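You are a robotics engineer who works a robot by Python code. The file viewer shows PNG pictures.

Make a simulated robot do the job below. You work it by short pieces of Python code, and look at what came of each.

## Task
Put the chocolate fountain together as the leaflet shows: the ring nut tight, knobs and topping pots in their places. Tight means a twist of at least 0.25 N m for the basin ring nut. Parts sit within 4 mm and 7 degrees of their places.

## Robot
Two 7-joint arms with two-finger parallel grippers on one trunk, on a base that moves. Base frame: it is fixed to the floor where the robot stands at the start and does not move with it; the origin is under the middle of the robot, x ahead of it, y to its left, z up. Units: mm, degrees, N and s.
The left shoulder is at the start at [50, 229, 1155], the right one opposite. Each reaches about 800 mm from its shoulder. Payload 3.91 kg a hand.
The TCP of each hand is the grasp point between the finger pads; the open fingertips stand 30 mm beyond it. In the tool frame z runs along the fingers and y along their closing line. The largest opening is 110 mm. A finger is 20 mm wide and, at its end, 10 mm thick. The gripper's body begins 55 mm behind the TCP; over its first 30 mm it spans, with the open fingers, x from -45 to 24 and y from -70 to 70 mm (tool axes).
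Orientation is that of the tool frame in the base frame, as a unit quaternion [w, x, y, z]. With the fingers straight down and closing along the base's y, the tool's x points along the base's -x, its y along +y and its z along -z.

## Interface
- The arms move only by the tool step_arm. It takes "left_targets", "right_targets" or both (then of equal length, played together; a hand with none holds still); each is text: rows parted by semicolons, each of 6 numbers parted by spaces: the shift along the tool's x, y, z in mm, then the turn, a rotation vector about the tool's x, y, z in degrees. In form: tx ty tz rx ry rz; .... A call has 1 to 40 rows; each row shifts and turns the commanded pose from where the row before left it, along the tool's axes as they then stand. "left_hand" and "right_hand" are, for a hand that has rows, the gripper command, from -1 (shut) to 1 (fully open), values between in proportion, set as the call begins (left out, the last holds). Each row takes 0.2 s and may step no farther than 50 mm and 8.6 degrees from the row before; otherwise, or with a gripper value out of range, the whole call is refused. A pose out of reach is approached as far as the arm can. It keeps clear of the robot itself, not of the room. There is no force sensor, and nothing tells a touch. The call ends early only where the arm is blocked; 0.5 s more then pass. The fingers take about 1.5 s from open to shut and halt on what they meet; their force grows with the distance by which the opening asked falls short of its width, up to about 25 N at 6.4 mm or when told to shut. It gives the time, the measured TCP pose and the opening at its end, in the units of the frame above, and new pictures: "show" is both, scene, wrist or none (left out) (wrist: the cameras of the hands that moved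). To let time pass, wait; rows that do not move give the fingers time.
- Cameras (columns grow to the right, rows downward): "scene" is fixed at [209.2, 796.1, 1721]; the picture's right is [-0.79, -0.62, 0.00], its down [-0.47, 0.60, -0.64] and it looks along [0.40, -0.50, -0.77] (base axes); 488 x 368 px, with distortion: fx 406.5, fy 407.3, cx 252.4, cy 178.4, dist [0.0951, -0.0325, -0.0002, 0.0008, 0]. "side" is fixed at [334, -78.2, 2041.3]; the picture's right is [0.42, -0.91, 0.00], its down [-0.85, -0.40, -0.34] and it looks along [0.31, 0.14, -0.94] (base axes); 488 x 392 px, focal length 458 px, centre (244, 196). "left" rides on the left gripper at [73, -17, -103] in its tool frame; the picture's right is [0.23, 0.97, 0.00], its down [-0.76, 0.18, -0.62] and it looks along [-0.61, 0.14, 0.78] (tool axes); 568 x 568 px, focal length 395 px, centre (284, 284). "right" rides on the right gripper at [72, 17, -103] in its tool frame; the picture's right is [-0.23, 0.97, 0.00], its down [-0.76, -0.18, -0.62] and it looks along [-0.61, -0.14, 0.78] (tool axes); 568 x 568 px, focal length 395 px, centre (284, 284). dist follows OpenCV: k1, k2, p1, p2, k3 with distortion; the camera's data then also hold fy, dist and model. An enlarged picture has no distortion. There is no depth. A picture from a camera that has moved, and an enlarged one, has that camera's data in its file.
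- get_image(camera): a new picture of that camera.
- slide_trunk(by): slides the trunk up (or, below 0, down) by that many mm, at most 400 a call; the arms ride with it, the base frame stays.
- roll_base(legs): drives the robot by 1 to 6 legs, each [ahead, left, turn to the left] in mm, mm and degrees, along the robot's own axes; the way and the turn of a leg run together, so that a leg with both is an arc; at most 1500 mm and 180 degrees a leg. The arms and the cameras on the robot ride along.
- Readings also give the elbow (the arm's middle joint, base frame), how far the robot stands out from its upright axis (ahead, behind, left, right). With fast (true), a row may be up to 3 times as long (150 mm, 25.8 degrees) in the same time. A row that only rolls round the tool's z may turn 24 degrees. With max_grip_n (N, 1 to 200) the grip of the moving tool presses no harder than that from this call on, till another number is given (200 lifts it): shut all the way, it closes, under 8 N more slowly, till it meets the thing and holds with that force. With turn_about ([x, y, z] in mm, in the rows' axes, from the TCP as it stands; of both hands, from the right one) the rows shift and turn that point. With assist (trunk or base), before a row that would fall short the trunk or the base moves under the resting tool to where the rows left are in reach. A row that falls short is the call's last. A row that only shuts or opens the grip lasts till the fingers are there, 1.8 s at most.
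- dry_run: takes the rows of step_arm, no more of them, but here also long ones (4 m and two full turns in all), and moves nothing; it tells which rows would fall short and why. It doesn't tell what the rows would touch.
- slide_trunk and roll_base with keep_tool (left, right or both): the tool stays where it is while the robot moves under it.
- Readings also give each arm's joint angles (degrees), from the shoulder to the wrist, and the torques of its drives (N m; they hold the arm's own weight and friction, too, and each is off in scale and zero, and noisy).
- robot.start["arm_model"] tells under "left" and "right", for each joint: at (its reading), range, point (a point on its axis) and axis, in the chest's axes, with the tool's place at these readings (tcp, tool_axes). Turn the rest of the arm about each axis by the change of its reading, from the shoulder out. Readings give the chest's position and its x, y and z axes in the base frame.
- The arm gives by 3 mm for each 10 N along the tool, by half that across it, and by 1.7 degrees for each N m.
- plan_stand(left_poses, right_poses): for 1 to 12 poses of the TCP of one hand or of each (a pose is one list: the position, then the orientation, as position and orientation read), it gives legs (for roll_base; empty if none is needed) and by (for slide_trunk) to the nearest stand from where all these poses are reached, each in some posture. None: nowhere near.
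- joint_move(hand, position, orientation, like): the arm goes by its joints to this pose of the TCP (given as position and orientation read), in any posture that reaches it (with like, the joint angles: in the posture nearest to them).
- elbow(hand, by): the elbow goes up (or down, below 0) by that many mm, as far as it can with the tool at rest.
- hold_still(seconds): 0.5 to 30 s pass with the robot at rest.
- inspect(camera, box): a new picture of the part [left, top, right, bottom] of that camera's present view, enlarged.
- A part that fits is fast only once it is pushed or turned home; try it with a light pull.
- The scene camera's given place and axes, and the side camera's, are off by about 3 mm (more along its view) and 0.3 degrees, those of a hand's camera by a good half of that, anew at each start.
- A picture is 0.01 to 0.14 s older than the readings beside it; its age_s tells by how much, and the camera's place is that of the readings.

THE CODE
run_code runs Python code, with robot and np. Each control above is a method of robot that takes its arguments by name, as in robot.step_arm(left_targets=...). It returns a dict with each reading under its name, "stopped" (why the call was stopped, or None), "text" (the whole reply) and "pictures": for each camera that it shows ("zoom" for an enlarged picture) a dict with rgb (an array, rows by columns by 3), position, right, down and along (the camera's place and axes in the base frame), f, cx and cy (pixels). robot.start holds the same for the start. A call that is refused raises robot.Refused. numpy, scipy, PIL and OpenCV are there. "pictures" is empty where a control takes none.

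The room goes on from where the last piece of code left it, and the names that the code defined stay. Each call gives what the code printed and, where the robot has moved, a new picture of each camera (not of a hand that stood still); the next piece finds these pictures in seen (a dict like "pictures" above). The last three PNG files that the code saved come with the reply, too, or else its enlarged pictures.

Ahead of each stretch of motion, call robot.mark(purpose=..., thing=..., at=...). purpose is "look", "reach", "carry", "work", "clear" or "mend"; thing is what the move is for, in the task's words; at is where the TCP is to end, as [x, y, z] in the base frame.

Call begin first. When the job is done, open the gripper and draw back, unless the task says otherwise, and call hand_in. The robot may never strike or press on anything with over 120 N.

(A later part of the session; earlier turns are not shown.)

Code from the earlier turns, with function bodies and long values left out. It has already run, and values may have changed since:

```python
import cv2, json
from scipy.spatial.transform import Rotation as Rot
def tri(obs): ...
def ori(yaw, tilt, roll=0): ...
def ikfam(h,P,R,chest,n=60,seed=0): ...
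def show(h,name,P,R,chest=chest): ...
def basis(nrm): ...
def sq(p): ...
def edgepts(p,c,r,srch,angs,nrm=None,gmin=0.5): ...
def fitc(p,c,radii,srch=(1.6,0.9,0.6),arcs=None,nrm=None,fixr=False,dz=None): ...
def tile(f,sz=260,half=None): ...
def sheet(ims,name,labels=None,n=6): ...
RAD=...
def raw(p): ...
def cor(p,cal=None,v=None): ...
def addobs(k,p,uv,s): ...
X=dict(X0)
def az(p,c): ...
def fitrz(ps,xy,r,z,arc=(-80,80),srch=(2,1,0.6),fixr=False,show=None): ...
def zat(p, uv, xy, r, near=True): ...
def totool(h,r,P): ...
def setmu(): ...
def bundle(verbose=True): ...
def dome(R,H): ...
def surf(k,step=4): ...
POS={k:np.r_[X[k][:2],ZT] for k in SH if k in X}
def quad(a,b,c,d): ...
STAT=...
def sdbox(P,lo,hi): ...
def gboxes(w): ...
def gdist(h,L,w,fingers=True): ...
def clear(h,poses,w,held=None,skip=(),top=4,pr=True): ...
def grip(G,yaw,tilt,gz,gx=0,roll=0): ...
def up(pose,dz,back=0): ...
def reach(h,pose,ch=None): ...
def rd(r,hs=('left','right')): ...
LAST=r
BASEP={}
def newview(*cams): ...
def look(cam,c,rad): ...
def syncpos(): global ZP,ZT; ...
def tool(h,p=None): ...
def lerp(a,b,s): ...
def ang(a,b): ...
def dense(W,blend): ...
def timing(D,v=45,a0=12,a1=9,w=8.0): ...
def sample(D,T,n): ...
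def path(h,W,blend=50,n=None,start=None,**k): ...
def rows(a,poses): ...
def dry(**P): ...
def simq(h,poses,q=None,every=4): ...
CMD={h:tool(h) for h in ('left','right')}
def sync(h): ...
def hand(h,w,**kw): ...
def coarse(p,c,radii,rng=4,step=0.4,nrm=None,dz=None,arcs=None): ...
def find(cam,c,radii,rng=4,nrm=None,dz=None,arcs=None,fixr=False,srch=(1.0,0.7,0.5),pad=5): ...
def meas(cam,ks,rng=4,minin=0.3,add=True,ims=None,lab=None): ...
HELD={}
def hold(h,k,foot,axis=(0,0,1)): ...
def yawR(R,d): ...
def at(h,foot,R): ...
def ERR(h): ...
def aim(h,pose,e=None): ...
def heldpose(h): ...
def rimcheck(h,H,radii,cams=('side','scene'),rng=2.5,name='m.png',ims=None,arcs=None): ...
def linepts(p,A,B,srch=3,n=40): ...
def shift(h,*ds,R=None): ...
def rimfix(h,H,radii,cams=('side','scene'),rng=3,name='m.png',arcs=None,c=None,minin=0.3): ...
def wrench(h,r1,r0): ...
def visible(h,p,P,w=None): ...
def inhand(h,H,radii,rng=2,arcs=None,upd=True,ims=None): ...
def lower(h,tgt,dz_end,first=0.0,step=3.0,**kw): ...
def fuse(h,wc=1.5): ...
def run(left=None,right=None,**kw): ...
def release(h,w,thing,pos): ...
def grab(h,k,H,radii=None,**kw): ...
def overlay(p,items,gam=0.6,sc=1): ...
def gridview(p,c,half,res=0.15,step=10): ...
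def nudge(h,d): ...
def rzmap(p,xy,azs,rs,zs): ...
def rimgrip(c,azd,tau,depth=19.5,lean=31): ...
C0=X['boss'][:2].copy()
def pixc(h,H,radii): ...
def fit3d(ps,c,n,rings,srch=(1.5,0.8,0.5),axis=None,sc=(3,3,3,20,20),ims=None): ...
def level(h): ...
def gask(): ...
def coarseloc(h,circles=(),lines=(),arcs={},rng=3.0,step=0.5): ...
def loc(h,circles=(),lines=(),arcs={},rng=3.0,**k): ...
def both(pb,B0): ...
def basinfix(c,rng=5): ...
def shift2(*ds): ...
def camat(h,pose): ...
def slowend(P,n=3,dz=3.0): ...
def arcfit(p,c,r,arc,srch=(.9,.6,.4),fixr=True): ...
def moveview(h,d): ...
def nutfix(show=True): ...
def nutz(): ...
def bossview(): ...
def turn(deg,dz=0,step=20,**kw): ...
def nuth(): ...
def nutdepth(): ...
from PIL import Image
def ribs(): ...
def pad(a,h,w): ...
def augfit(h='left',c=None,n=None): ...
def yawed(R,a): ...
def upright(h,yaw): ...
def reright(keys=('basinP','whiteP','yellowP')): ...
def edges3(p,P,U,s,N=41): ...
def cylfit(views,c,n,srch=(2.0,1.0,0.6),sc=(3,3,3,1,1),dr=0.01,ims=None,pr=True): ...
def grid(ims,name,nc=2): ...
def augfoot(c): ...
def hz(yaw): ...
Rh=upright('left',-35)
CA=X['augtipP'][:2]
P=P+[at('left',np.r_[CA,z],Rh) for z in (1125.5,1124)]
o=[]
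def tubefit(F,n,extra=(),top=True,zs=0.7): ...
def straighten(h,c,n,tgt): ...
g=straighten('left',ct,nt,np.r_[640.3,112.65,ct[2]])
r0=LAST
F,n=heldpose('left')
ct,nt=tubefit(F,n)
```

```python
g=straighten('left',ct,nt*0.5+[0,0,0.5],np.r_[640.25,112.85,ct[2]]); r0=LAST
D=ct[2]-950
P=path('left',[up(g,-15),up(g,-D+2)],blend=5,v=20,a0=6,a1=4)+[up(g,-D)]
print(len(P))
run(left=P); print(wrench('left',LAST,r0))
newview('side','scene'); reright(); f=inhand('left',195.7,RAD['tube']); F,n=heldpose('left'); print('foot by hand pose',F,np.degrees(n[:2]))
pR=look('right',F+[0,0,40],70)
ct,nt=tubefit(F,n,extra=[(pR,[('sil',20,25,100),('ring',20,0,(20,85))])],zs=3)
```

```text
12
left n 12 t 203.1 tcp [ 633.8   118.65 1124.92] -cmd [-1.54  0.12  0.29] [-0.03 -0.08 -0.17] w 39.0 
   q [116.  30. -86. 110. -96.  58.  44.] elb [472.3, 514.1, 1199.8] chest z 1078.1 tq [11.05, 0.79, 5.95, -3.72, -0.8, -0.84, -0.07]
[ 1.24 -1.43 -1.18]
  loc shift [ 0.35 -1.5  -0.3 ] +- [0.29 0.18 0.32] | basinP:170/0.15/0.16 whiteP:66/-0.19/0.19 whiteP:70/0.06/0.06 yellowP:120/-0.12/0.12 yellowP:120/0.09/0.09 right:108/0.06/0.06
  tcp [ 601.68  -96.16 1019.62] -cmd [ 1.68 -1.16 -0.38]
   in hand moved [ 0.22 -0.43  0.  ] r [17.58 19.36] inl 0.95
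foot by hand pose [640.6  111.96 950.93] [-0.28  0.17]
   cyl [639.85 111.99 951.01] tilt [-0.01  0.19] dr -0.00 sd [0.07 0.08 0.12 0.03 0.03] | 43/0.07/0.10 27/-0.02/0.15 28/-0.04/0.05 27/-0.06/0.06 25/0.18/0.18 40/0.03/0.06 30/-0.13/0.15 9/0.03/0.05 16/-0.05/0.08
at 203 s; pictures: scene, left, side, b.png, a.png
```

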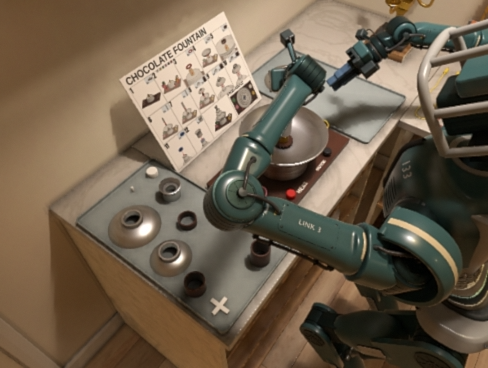

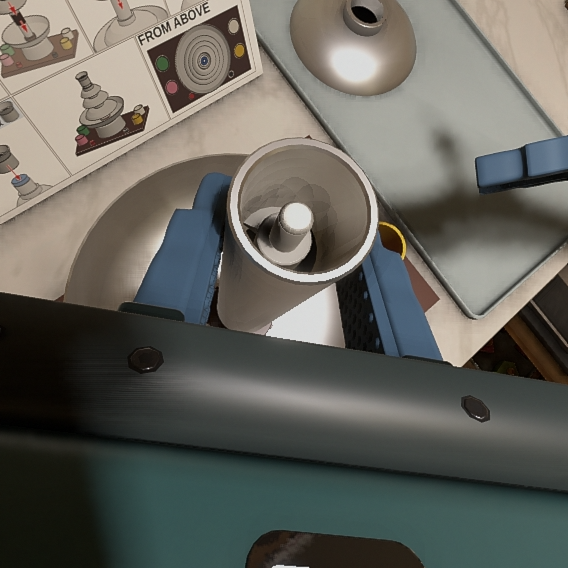

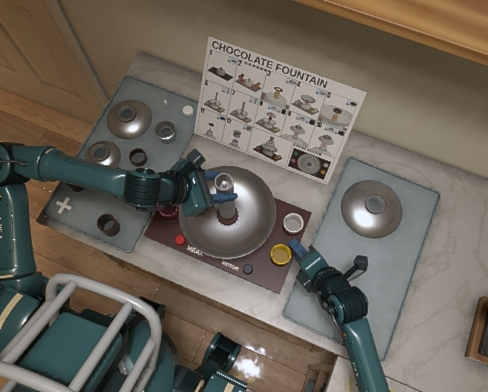

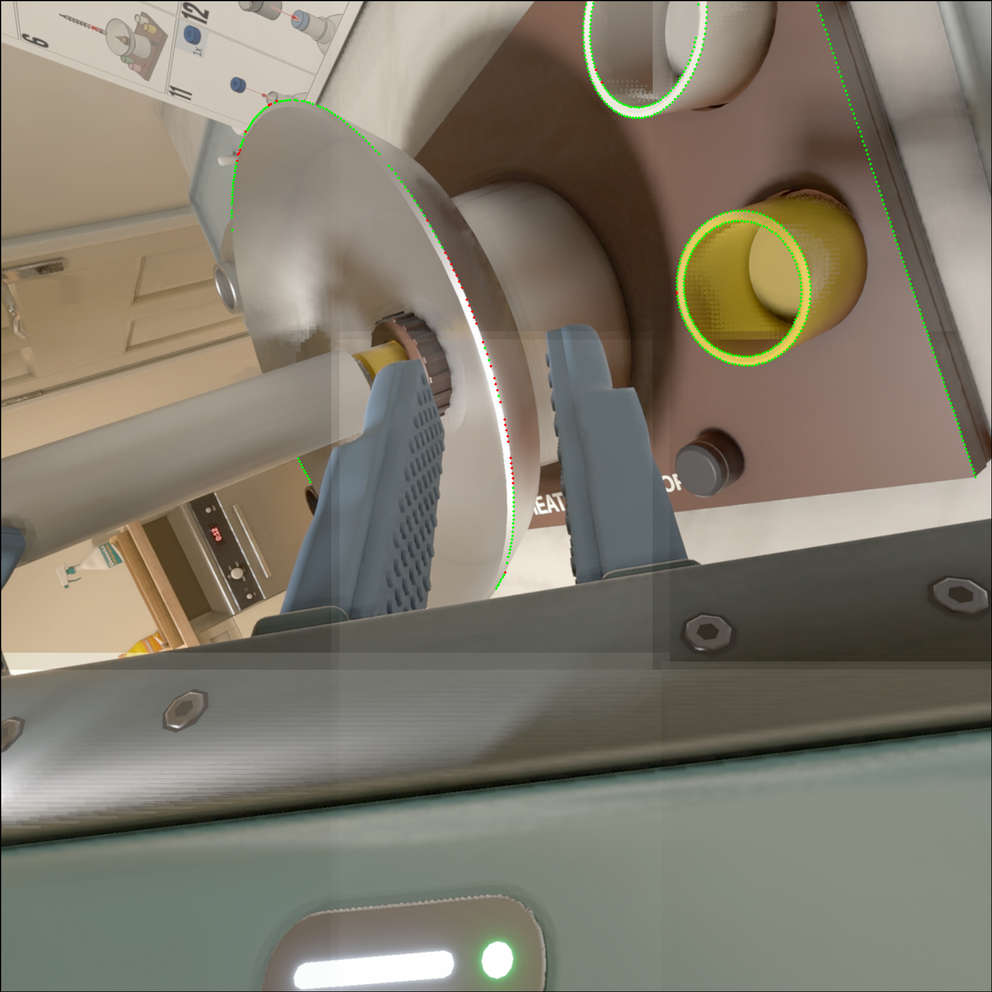

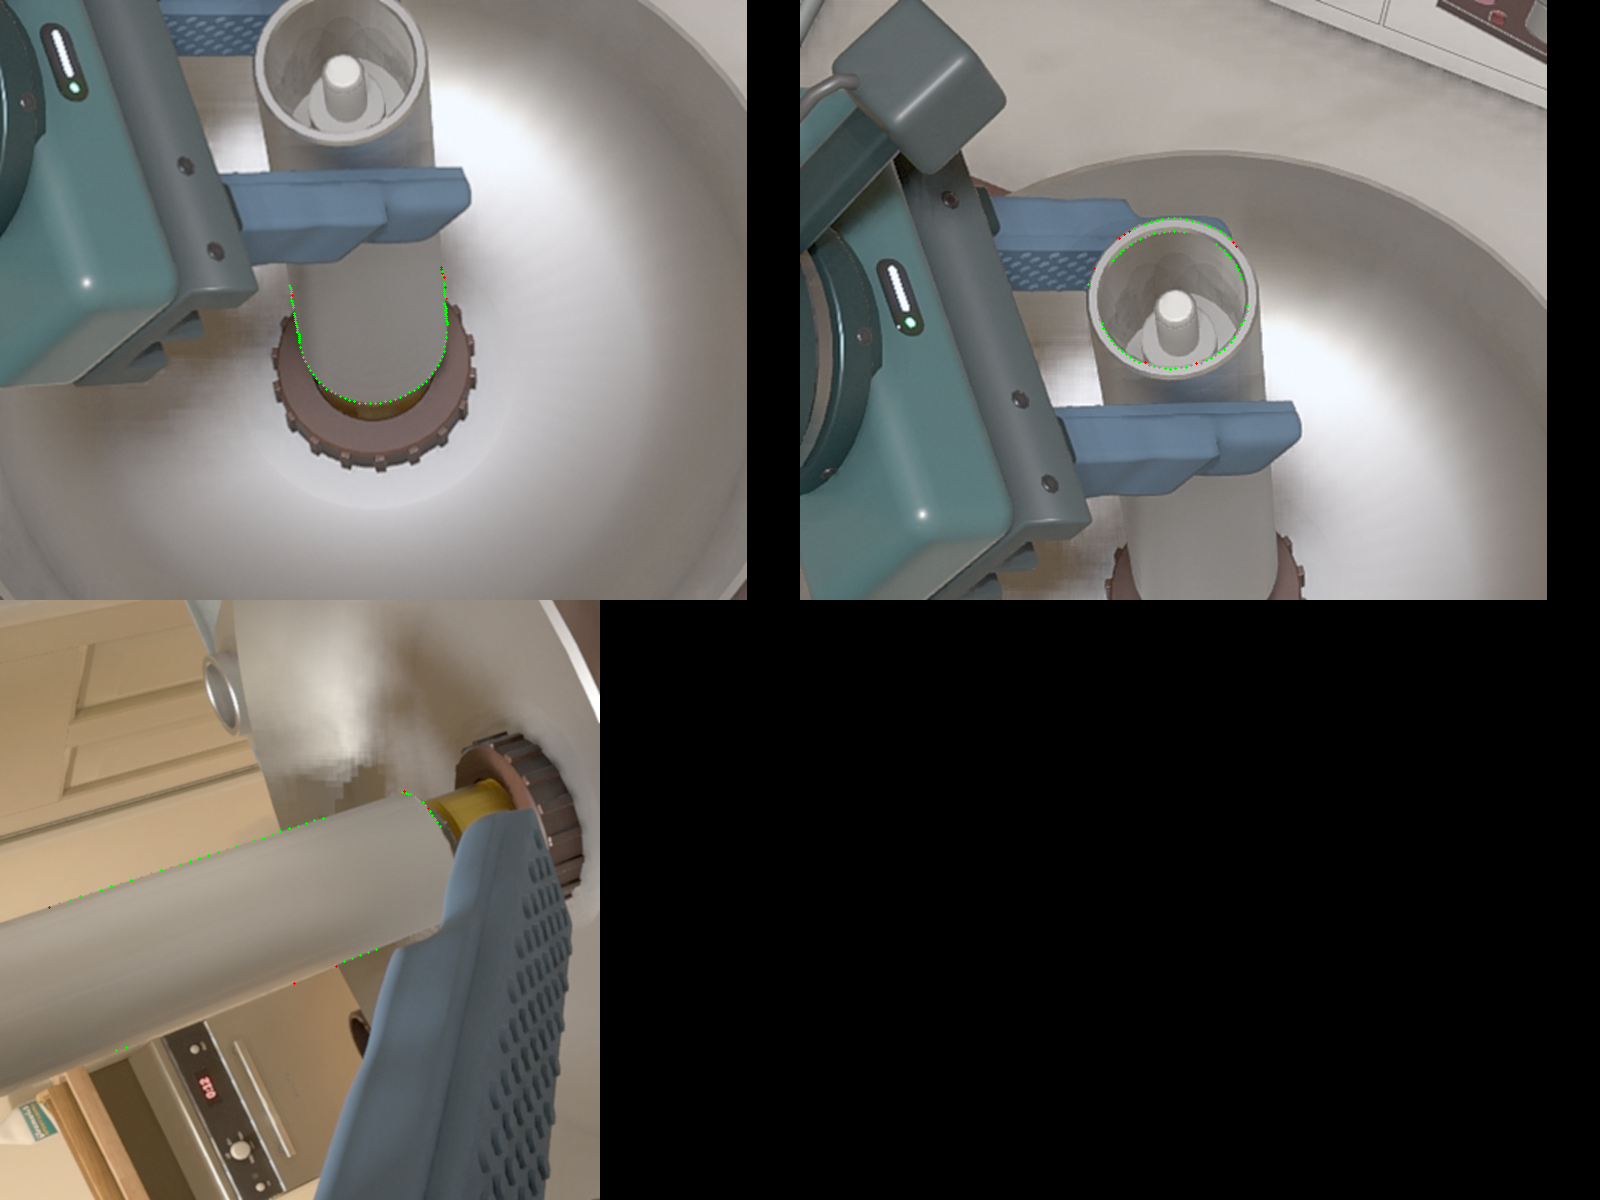

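```python
g=straighten('left',ct,nt,np.r_[640.15,112.85,ct[2]]); r0=LAST
run(left=[up(g,-z) for z in (1.5,4.5,8,12,17,22,26,28.5,29.5)]); print(wrench('left',LAST,r0))
newview('side','scene'); reright(); f=inhand('left',195.7,RAD['tube']); F,n=heldpose('left'); print('foot by hand pose',F,np.degrees(n[:2]))
pR=look('right',F+[0,0,50],80)
ct,nt=tubefit(F,n,extra=[(pR,[('sil',20,50,130),('ring',20,0,(20,85))])],zs=3)
Image.fromarray(overlay(look('right',np.r_[C0,925],35),[],sc=1.2)).save('b.png')
```

```text
left n 9 t 205.0 tcp [ 633.87  119.51 1098.15] -cmd [-1.8   0.71  3.01] [-0.33 -0.25 -0.25] w 39.0 
   q [ 114.   31.  -89.  113. -100.   56.   47.] elb [473.2, 517.3, 1188.1] chest z 1078.3 tq [7.41, -0.74, 3.1, -1.23, 0.51, 0.27, -0.04]
[ 4.82 -2.68  8.2 ]
  loc shift [ 0.3  -1.56 -0.32] +- [0.3  0.2  0.32] | basinP:165/0.09/0.16 whiteP:64/-0.19/0.19 whiteP:70/0.12/0.12 yellowP:119/-0.12/0.12 yellowP:120/0.09/0.09 right:108/0.07/0.07
  tcp [ 601.39  -96.39 1019.82] -cmd [ 1.39 -1.39 -0.18]
   in hand moved [ 0.5  -0.66  0.01] r [17.55 19.34] inl 0.94
foot by hand pose [641.12 112.48 924.2 ] [-0.44  0.28]
   cyl [641.12 113.57 926.26] tilt [-0.69 -0.04] dr 0.00 sd [0.1  0.09 0.21 0.04 0.05] | 36/0.19/0.20 29/0.04/0.12 29/0.01/0.06 19/-0.16/0.31 9/0.05/0.17 31/-0.07/0.15 30/0.00/0.15 20/0.13/0.22 11/0.01/0.22
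at 205 s; pictures: scene, left, side, a.png, b.png
```

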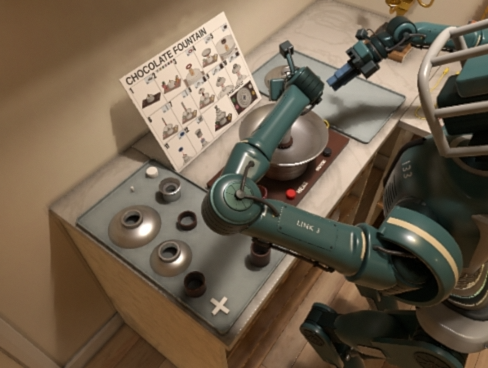

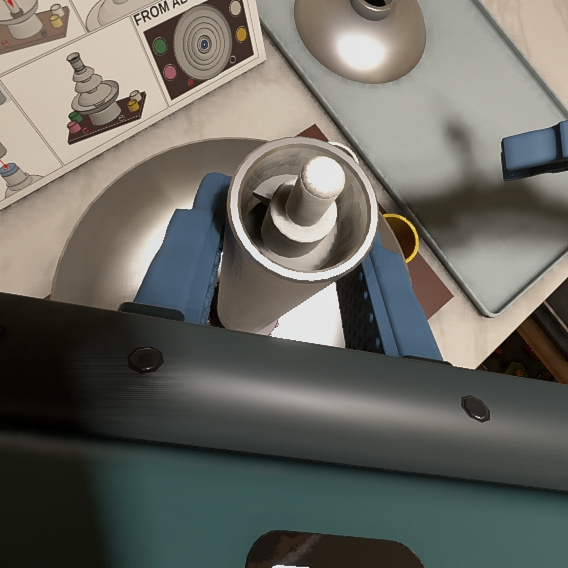

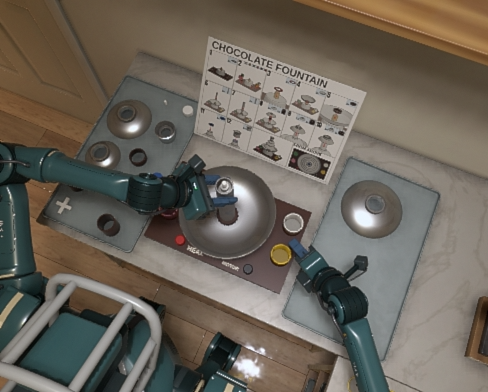

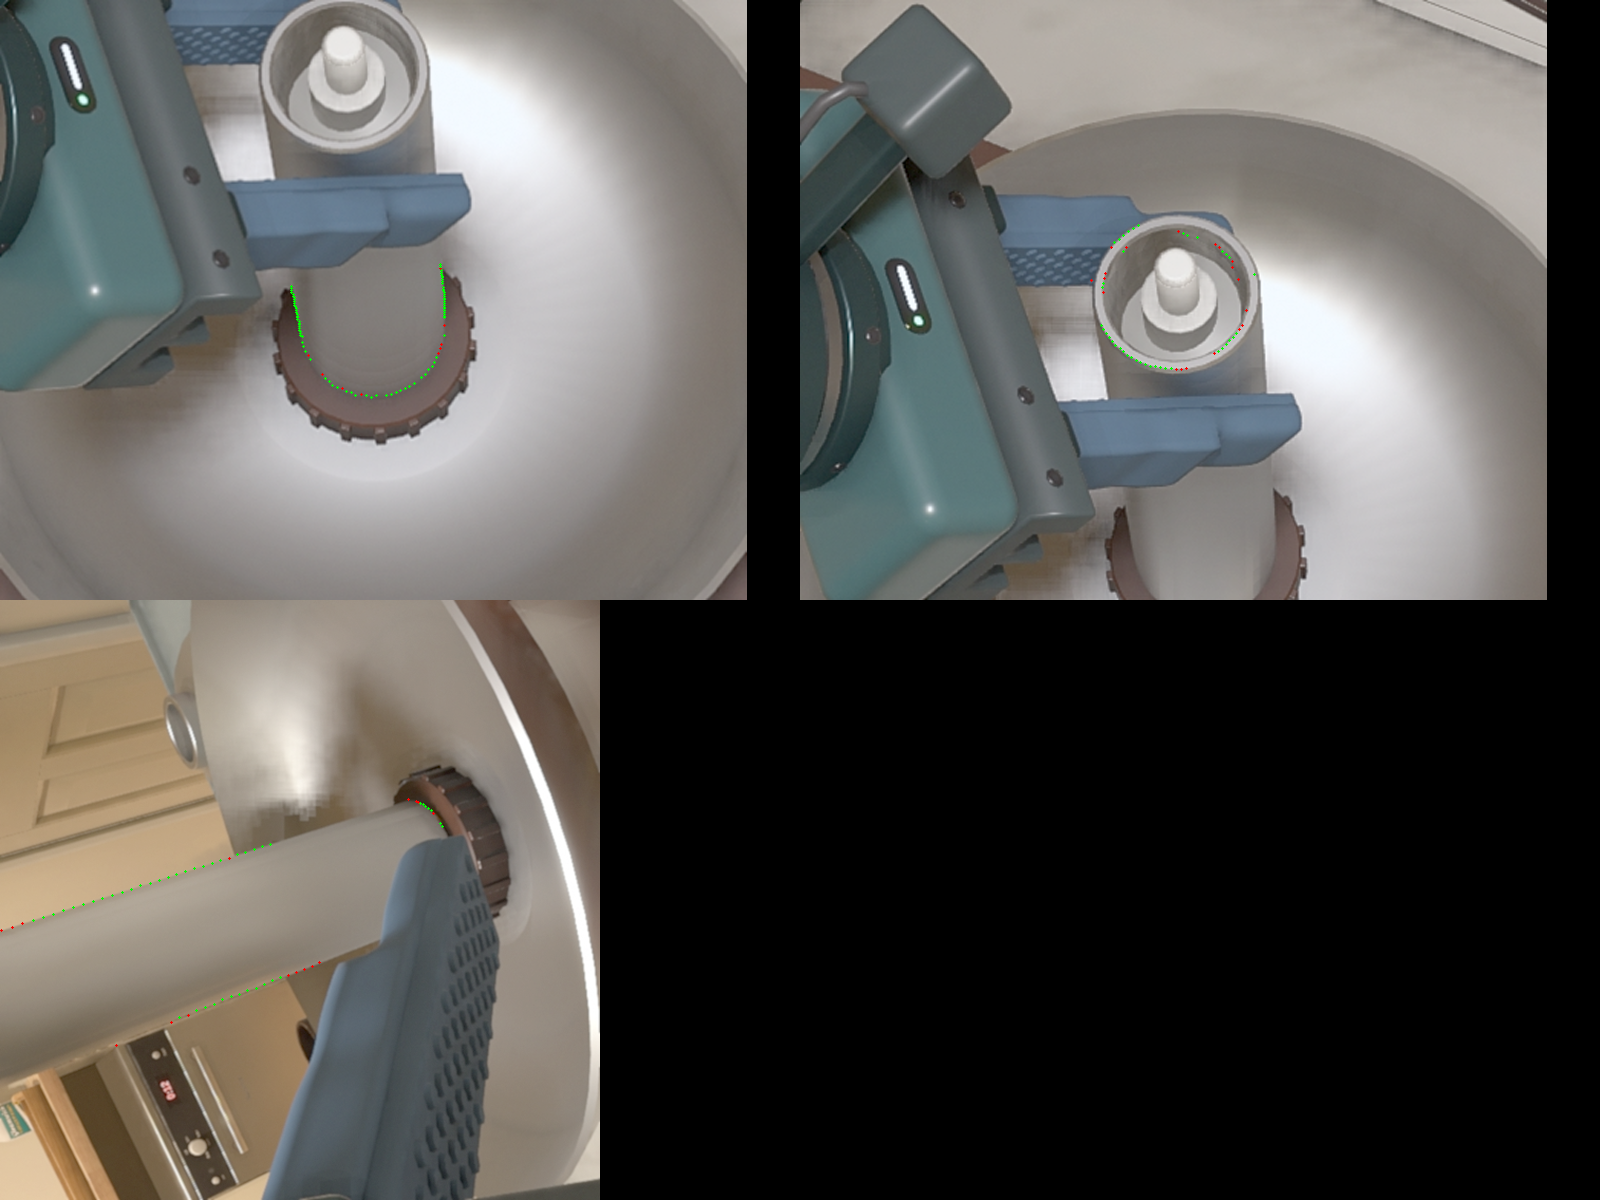

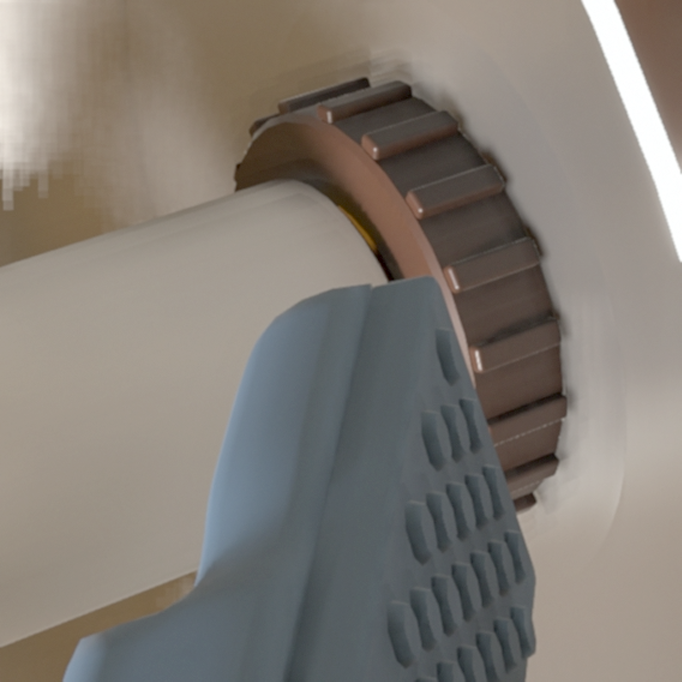

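```python
pR0=look('right',np.r_[C0,925],35); r1=LAST
run(left=shift('left',[0.3,0,-1.5],[0.6,0,-3])); print(wrench('left',LAST,r0))
newview('side','scene'); reright(); f=inhand('left',195.7,RAD['tube']); F,n=heldpose('left'); print('foot by hand pose',F,np.degrees(n[:2]))
pR1=look('right',np.r_[C0,925],35)
Image.fromarray(np.hstack([overlay(pR0,[],sc=1.2),overlay(pR1,[],sc=1.2)])).save('b.png')
for p in (pR0,pR1): print(fitrz([p],np.r_[640.2,112.9],20,925,arc=(25,75),srch=(1.5,.8,.4),fixr=True),fitrz([p],np.r_[640.2,112.9],25.95,923,arc=(25,75),srch=(1,.6,.4),fixr=True))
```

```text
left n 2 t 205.4 tcp [ 634.03  119.76 1098.03] -cmd [-2.24  0.96  5.89] [-0.34 -0.28 -0.26] w 39.0 
   q [ 114.   31.  -89.  112. -100.   56.   47.] elb [473.2, 517.3, 1188.1] chest z 1078.2 tq [5.9, -1.57, 1.75, -0.99, 0.76, 0.37, -0.11]
[ 3.65 -0.73 11.81]
  loc shift [ 0.73 -0.44 -1.33] +- [0.29 0.19 0.27] | basinP:177/-0.05/0.11 whiteP:62/-0.11/0.11 whiteP:70/0.06/0.06 yellowP:120/-0.05/0.05 yellowP:120/0.11/0.11 right:108/-0.02/0.02
  tcp [ 601.44  -96.46 1020.13] -cmd [ 1.44 -1.46  0.13]
   in hand moved [ 0.51 -0.67  0.01] r [17.55 19.34] inl 0.95
foot by hand pose [641.38 112.72 924.08] [-0.47  0.28]
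(np.float64(20.0), np.float64(926.45), 0.05) (np.float64(25.95), np.float64(922.31), 0.15)
(np.float64(20.0), np.float64(925.96), 0.15) (np.float64(25.95), np.float64(922.5), 0.1)
at 205 s; pictures: scene, side, b.png
```

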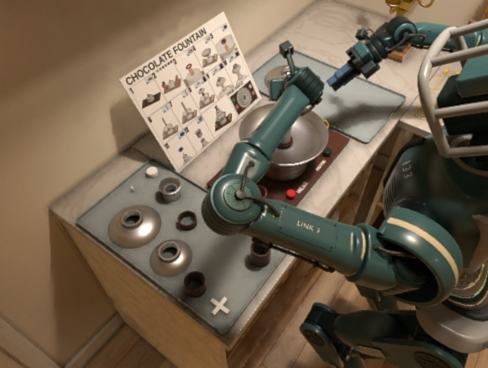

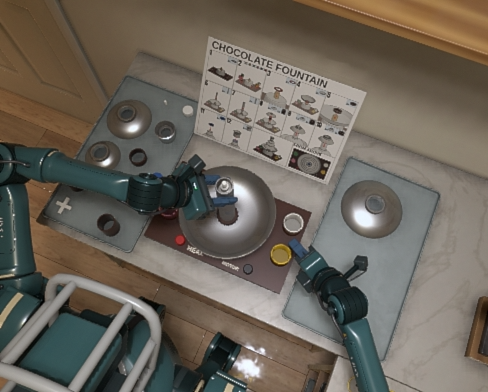

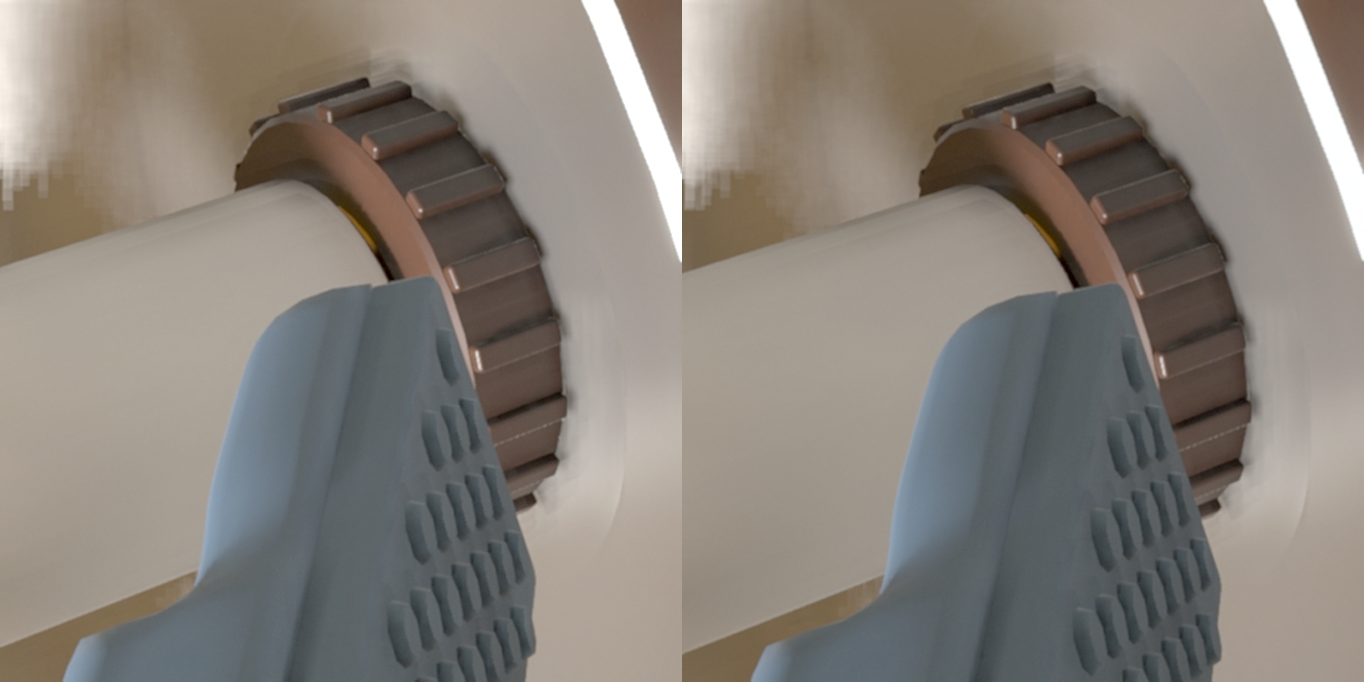

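```python
def both(k,c=None,radii=None,rng=2,ims=None,cams=('side','scene'),**kw):
    ob=[]
    for cam in cams:
        f=find(cam,X[k] if c is None else c,radii or RAD[k],rng,**kw)
        if f is None: continue
        print('  ',k,cam,f['c'],f['r'],'%.2f'%f['inl'])
        if ims is not None: ims.append(tile(f,380))
        if f['inl']>0.35: ob.append((f['p'],f['uv']))
    if len(ob)>1:
        o=tri(ob); print('   tri',o); return o[0]
ims=[]; cs=both('spL',ims=ims); ctl=both('tierL',ims=ims); sheet(ims,'m.png'); print(X['spL'],X['tierL'],RAD['spL'],RAD['tierL'])
POS['tube']=np.r_[C0,925.3]
for yaw in (-55,-70,-85):
    g=grip(X['spL']-[0,0,25],yaw,55,30,-9.5); print('spL',yaw,reach('left',g),end=' '); clear('left',[g],66,skip=('spL',),top=4)
for tilt in (55,60):
  for yaw in (-35,-50):
    g=grip(np.r_[C0,922.5+54-25],yaw,tilt,30,-9.5); print('place',tilt,yaw,reach('left',g),end=' '); clear('left',[up(g,z) for z in range(0,220,10)],48,top=4)
for yaw in (-10,10,25):
    g=grip(X['tierL']-[0,0,11],yaw,55,30,-9.5); print('tierL',yaw,reach('right',g),end=' '); clear('right',[g],68,top=4)
print(CMD['right'],LAST['right_joint angles'])
Image.fromarray(np.hstack([pad(overlay(look(c,X['tierL']-[0,0,15],60),[],sc=1.6),630,790) for c in ('side','scene')])).save('a.png')
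```

```text
spL side [496.38 401.37 877.57] [20.5  24.39] 0.99
   spL scene [496.28 401.44 877.57] [20.54 24.39] 0.54
   tri (array([496.36, 401.4 , 877.47]), array([0.04, 0.04]))
   tierL side [ 850.83 -226.03  866.59] [20.79 25.69] 0.62
   tierL scene [ 851.94 -225.83  866.59] [20.59 25.54] 0.30
[496.28 401.37 877.57] [ 851.24 -226.5   866.59] [20.5, 24.4] [20.5, 25.8]
spL -55 259.0   clear left tray 28.9 @0; spL 41.9 mount-@0; cross 51.3 motor@0; spM 72.3 rail@0
spL -70 300.0   clear left tray 28.9 @0; spL 41.9 mount+@0; cross 49.5 motor@0; spM 58.1 house@0
spL -85 339.0   clear left tray 28.9 @0; spM 41.1 motor@0; spL 42.0 mount-@0; cross 53.9 motor@0
place 55 -35 318.0   clear left tube 4.0 tip+@0; auger 8.6 tip-@0; housing 10.7 tip-@0; basin 26.9 motor@0
place 55 -50 330.0   clear left tube 4.0 tip+@0; auger 8.6 tip+@0; housing 10.7 tip-@0; basin 26.9 motor@0
place 60 -35 307.0   clear left tube 4.0 tip+@0; auger 8.6 tip+@0; housing 10.7 tip-@0; basin 19.1 motor@0
place 60 -50 321.0   clear left tube 4.0 tip+@0; auger 8.6 tip+@0; housing 10.7 tip-@0; basin 19.1 motor@0
tierL -10 478.0   clear right tierL 3.1 tip+@0; tray 31.9 @0; leaflet 90.8 tip-@0; white 94.4 house@0
tierL 10 496.0   clear right tierL 3.1 tip-@0; tray 31.9 @0; leaflet 92.5 tip-@0; plate 116.4 rail@0
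tierL 25 525.0   clear right tierL 3.1 tip+@0; tray 31.9 @0; leaflet 96.9 tip-@0; plate 124.3 fing-@0
(array([ 600.,  -95., 1020.]), array([[ 0.87, -0.18,  0.47],
       [-0.46, -0.64,  0.62],
       [ 0.19, -0.75, -0.64]])) [94.9, 83.7, -82.2, 123.7, -70.1, 51.0, 60.3]
at 205 s; pictures: m.png, a.png
```

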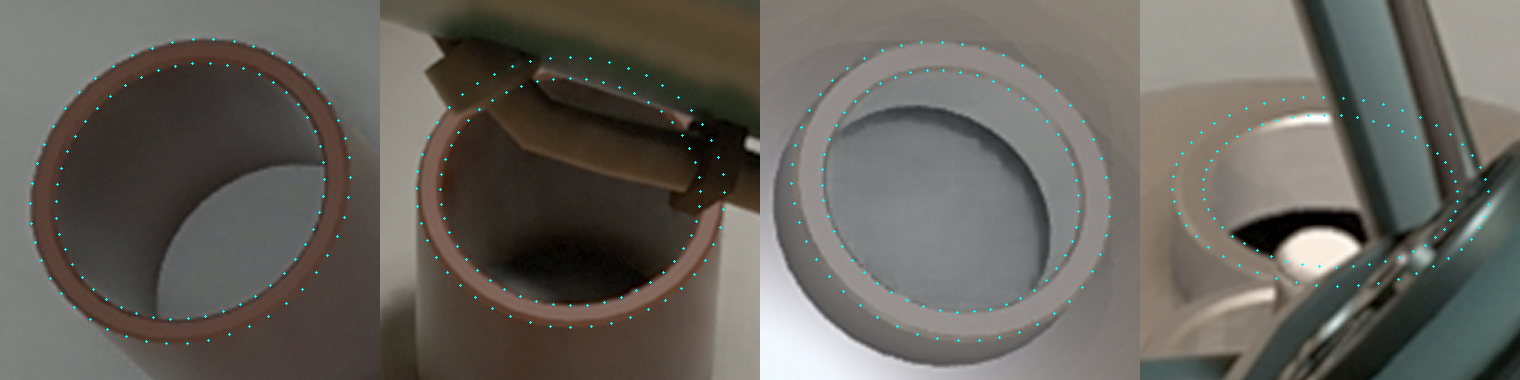

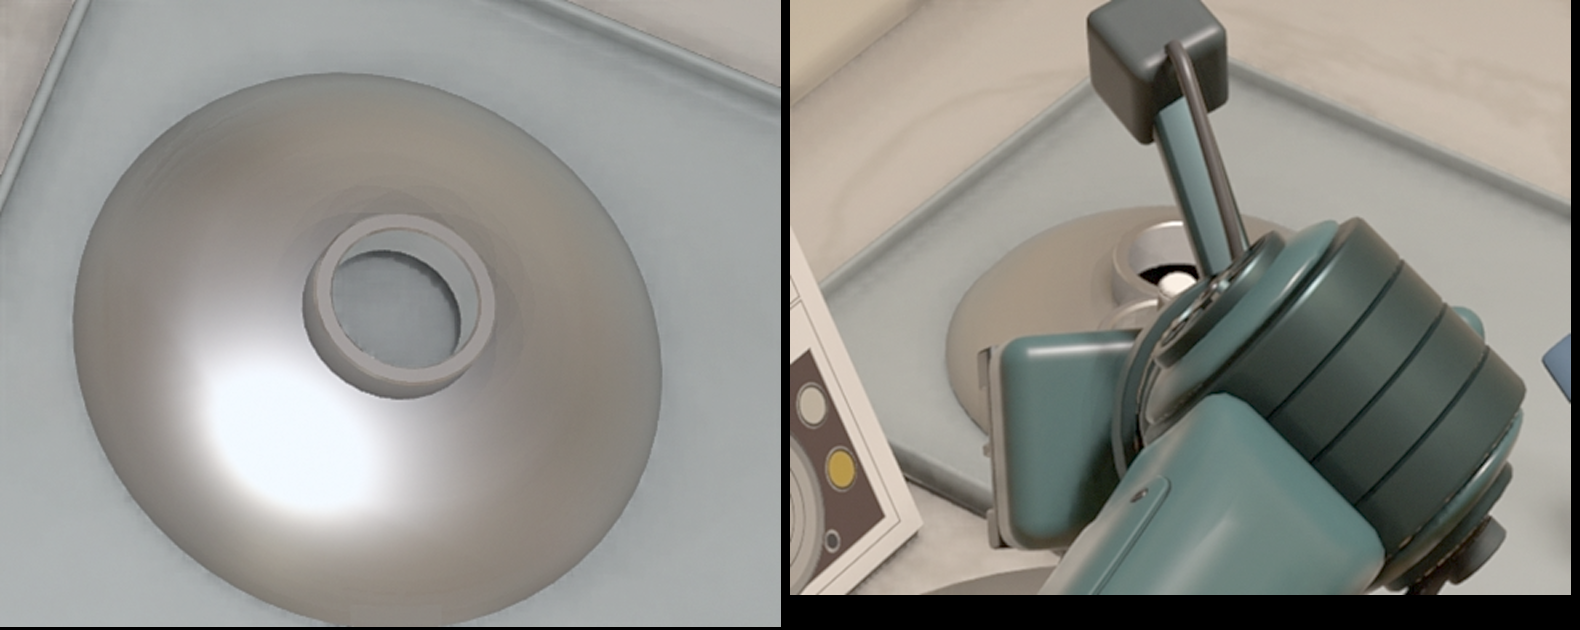

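```python
X['spL']=np.r_[496.35,401.4,877.5]; X['tierL']=np.r_[851.0,-226.3,866.6]
gS=grip(X['spL']-[0,0,25],-70,55,30,-9.5)
gL=grip(X['tierL']-[0,0,10.5],-10,55,30,-9.5)
L0=(CMD['left'][0]+[-0.6,0,5.3],CMD['left'][1])
WL=[(L0[0]-68*hz(-45)+[0,0,-3],L0[1]),(np.r_[505,375,1000.],ori(-66,54)),up(gS,60),gS]
PL=path('left',WL,blend=[28,70,35],a0=12,a1=5,start=L0)
WR=[(np.r_[735,-205,1000.],lerp(CMD['right'],gL,0.7)[1]),up(gL,45),up(gL,2)]
PR=path('right',WR,blend=[80,30],a0=10,a1=4,n=len(PL)-1)+[gL]
print(len(PL),len(PR)); clear('left',PL,66,top=6); clear('right',PR,68,top=5)
clear('left',[up(grip(np.r_[C0,922.5+54-25],-45,55,30,-9.5),z) for z in range(0,220,10)],48,skip=('tube','auger','housing'))
dry(left=[L0]+PL); dry(right=PR); q=simq('left',PL); q=simq('right',PR); print([np.round(p[0]) for p in PL])
```

```text
16 17
  clear left spL 8.4 tip+@13; tube 12.1 tip+@0; auger 16.5 tip+@0; tray 28.8 @15; cross 49.5 motor@15; spM 58.0 house@15
  clear right tierL 3.6 tip+@16; tray 32.4 @16; basin 86.5 tip-@0; leaflet 90.7 tip-@16; white 94.4 house@16
  clear left tube 17.9 cam@0; auger 22.4 cam@0; basin 26.9 motor@0; nut 28.6 tip-@0
every row is in reach
every row is in reach
    0 [ 114.   32.  -89.  114. -101.   56.   48.] elb [ 473.  523. 1190.] 
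    4 [111.  61. -88. 136. -93.  51.  32.] elb [ 380.  636. 1139.] 
    8 [100.  99. -93. 137. -56.  49. -38.] elb [ 196.  684. 1072.] 
    12 [  94.  105. -107.  130.  -49.   47.  -68.] elb [ 164.  679. 1068.] 
    15 [  92.  103. -112.  129.  -49.   43.  -74.] elb [ 171.  681. 1069.] 
    0 [ 95.  84. -82. 123. -72.  51.  60.] elb [ 278. -389. 1086.] 
    4 [ 96.  77. -84. 114. -92.  57.  57.] elb [ 312. -381. 1089.] 
    8 [  92.   66.  -90.   99. -122.   52.   57.] elb [ 370. -357. 1083.] 
    12 [  85.   56.  -94.   86. -140.   46.   64.] elb [ 412. -329. 1060.] 
    16 [  82.   55.  -95.   85. -144.   43.   67.] elb [ 415. -327. 1050.] 
[array([ 629.,  125., 1097.]), array([ 615.,  139., 1096.]), array([ 594.,  162., 1093.]), array([ 576.,  197., 1081.]), array([ 561.,  235., 1064.]), array([ 546.,  272., 1047.]), array([ 531.,  310., 1030.]), array([ 517.,  345., 1012.]), array([506., 375., 992.]), array([498., 397., 969.]), array([493., 411., 946.]), array([490., 417., 924.]), array([490., 419., 905.]), array([490., 419., 891.]), array([490., 419., 882.]), array([490., 419., 877.])]
at 205 s; pictures: scene, side
```

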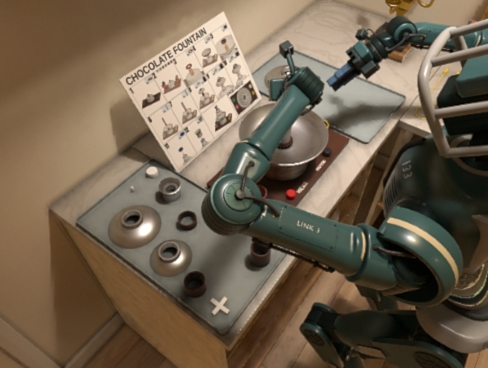

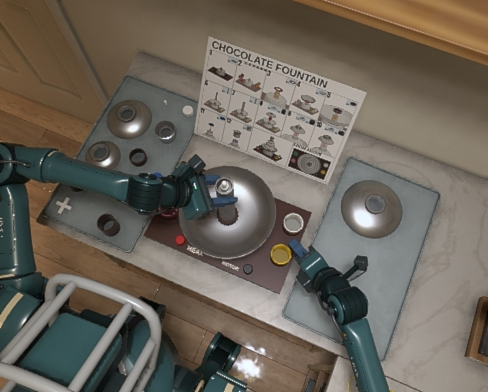

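```python
robot.mark(purpose='clear',thing='steel tube',at=WL[0][0].round(0).tolist())
run(left=[L0],quiet=True); hand('left',66,quiet=True); HELD.pop('left')
robot.mark(purpose='reach',thing='tall spacer and large tier',at=gS[0].round(0).tolist())
run(left=PL,right=PR,wr=68)
newview('side','scene'); ims=[]
for h,k,g in (('left','spL',gS),('right','tierL',gL)):
    f=find(h,X[k],RAD[k],3); print(k,f['c']-X[k],f['r'],f['inl']); ims.append(tile(f,380))
    T=tool(h); print('top in tool',(f['c']-T[0])@T[1],'wanted',(X[k]-g[0])@g[1])
TT=both('tube',c=np.r_[C0,1121],ims=ims,rng=3); TP=both('tip',c=np.r_[C0,1139.5],radii=[4.3],ims=ims,rng=3,pad=8)
grid([pad(i,380,380) for i in ims],'m.png',3)
```

```text
left n 16 t 210.4 tcp [489.23 420.56 878.34] -cmd [-0.58  1.19  0.85] [-0.05  0.2  -0.01] w 65.7 
   q [  88.  103. -107.  129.  -47.   44.  -73.] elb [168.2, 681.7, 1068.0] chest z 1071.0 tq [1.87, 0.26, 4.56, 0.68, 0.73, -0.37, -0.09]
right n 17 t 210.4 tcp [ 833.99 -222.63  881.34] -cmd [1.82 0.35 0.25] [0.23 0.01 0.09] w 67.9 
   q [  81.   55.  -92.   84. -143.   44.   65.] elb [414.7, -325.7, 1042.0] chest z 1071.0 tq [12.64, 1.81, 7.08, 0.02, -0.62, -0.52, 0.2]
spL [-0.6  -0.32  0.  ] [20.56 24.39] 0.8
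top in tool [11.1   0.53 17.3 ] wanted [10.98 -0.   15.66]
tierL [-0.02 -1.13  0.  ] [20.34 25.68] 0.8208333333333333
top in tool [-1.97  1.85 22.84] wanted [-0.9  -0.   23.98]
   tube side [ 641.17  113.54 1121.  ] [17.22 19.58] 0.72
   tube scene [ 641.38  110.99 1121.  ] [16.48 20.13] 0.79
   tri (array([ 640.32,  113.08, 1122.85]), array([0.23, 0.23]))
   tip side [ 640.48  112.68 1139.5 ] [4.42] 0.97
   tip scene [ 640.75  112.24 1139.5 ] [4.66] 0.72
   tri (array([ 640.43,  112.63, 1139.83]), array([0.06, 0.06]))
at 210 s; pictures: scene, right, left, side, m.png
```

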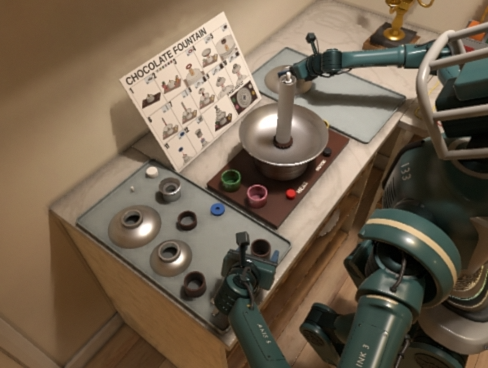

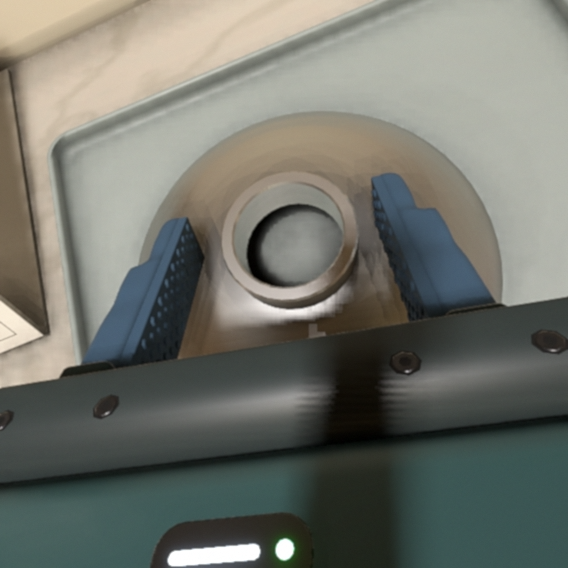

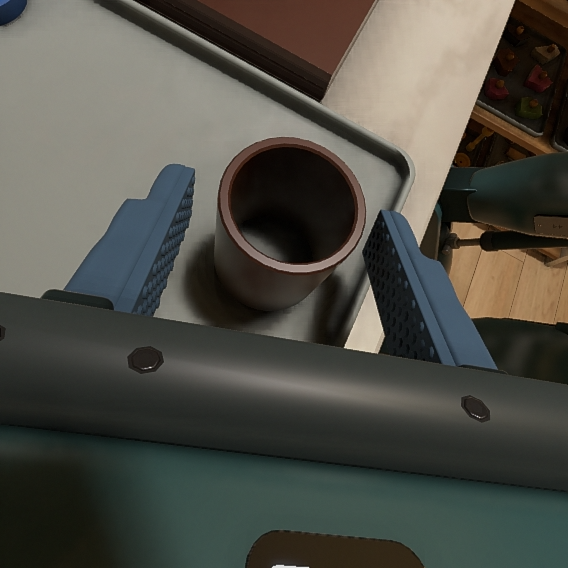

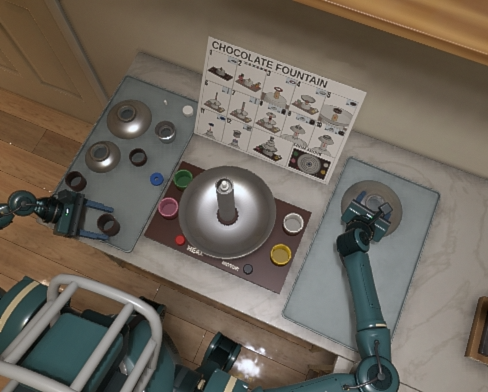

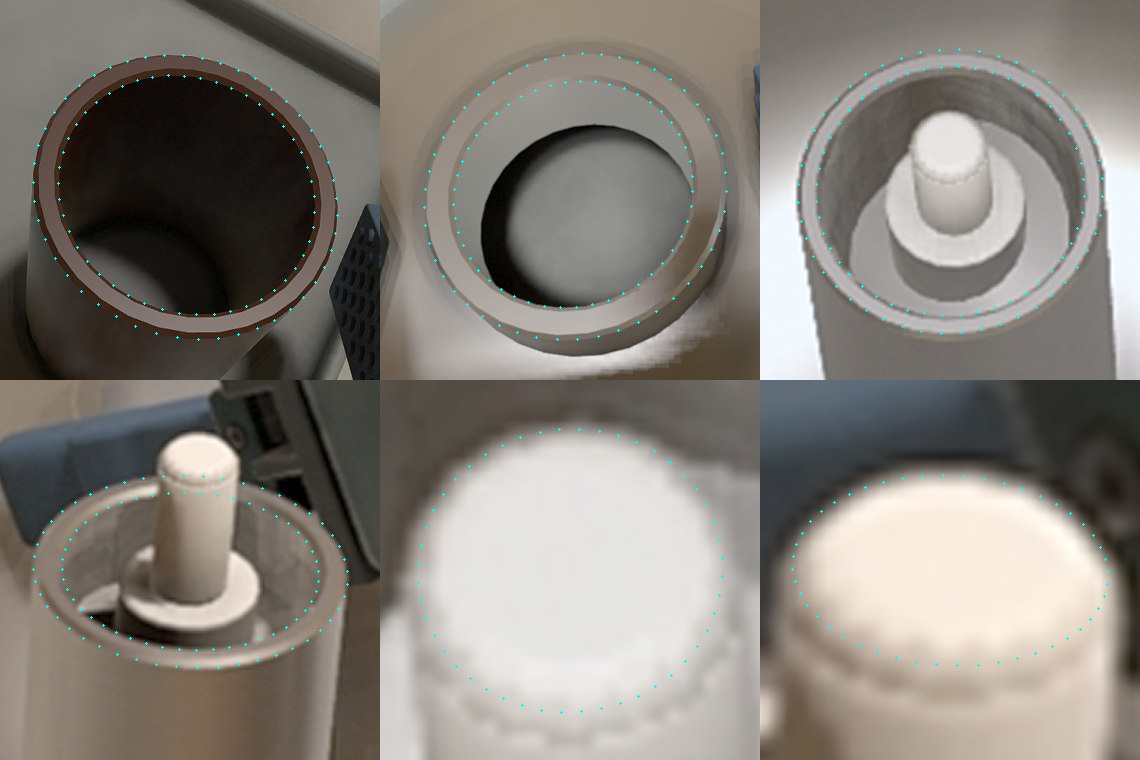

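```python
def avgzoom(cam,box,n=6):
    a=[robot.inspect(camera=cam,box=box)['pictures']['zoom'] for i in range(n)]
    p=dict(a[0]); p['rgb']=np.mean([q['rgb'] for q in a],0); p['cam']=cam; p['vid']=BASEP[cam]['vid']; return p
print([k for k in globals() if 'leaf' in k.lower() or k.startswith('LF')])
S=STAT['leaflet']; c=S.mean(0); u,s,vt=np.linalg.svd(S-c,full_matrices=False); print(c,vt,s,S.min(0),S.max(0))
z1=avgzoom('side',[180,85,261,150]); z2=avgzoom('side',[235,75,316,140])
def big(p,box,k):
    a=p['rgb'][box[1]:box[3],box[0]:box[2]]; a=np.clip((a-a.min())/(a.max()-a.min()),0,1)*255
    return cv2.resize(a.astype(np.uint8),None,fx=k,fy=k,interpolation=cv2.INTER_CUBIC)
Image.fromarray(np.hstack([big(z1,[0,0,488,390],2),big(z2,[0,0,488,390],2)])).save('a.png')
o=[overlay(look(c,np.r_[C0,925],32),[],sc=1.0) for c in ('scene','side')]
Image.fromarray(np.hstack([cv2.resize(a[a.shape[0]//2-90:a.shape[0]//2+90,a.shape[1]//2-100:a.shape[1]//2+100],None,fx=4,fy=4,interpolation=cv2.INTER_CUBIC) for a in o])).save('b.png')
```

```text
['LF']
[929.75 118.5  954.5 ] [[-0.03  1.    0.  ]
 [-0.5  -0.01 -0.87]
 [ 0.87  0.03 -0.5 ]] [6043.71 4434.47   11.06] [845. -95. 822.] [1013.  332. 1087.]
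at 210 s; pictures: a.png, b.png
```

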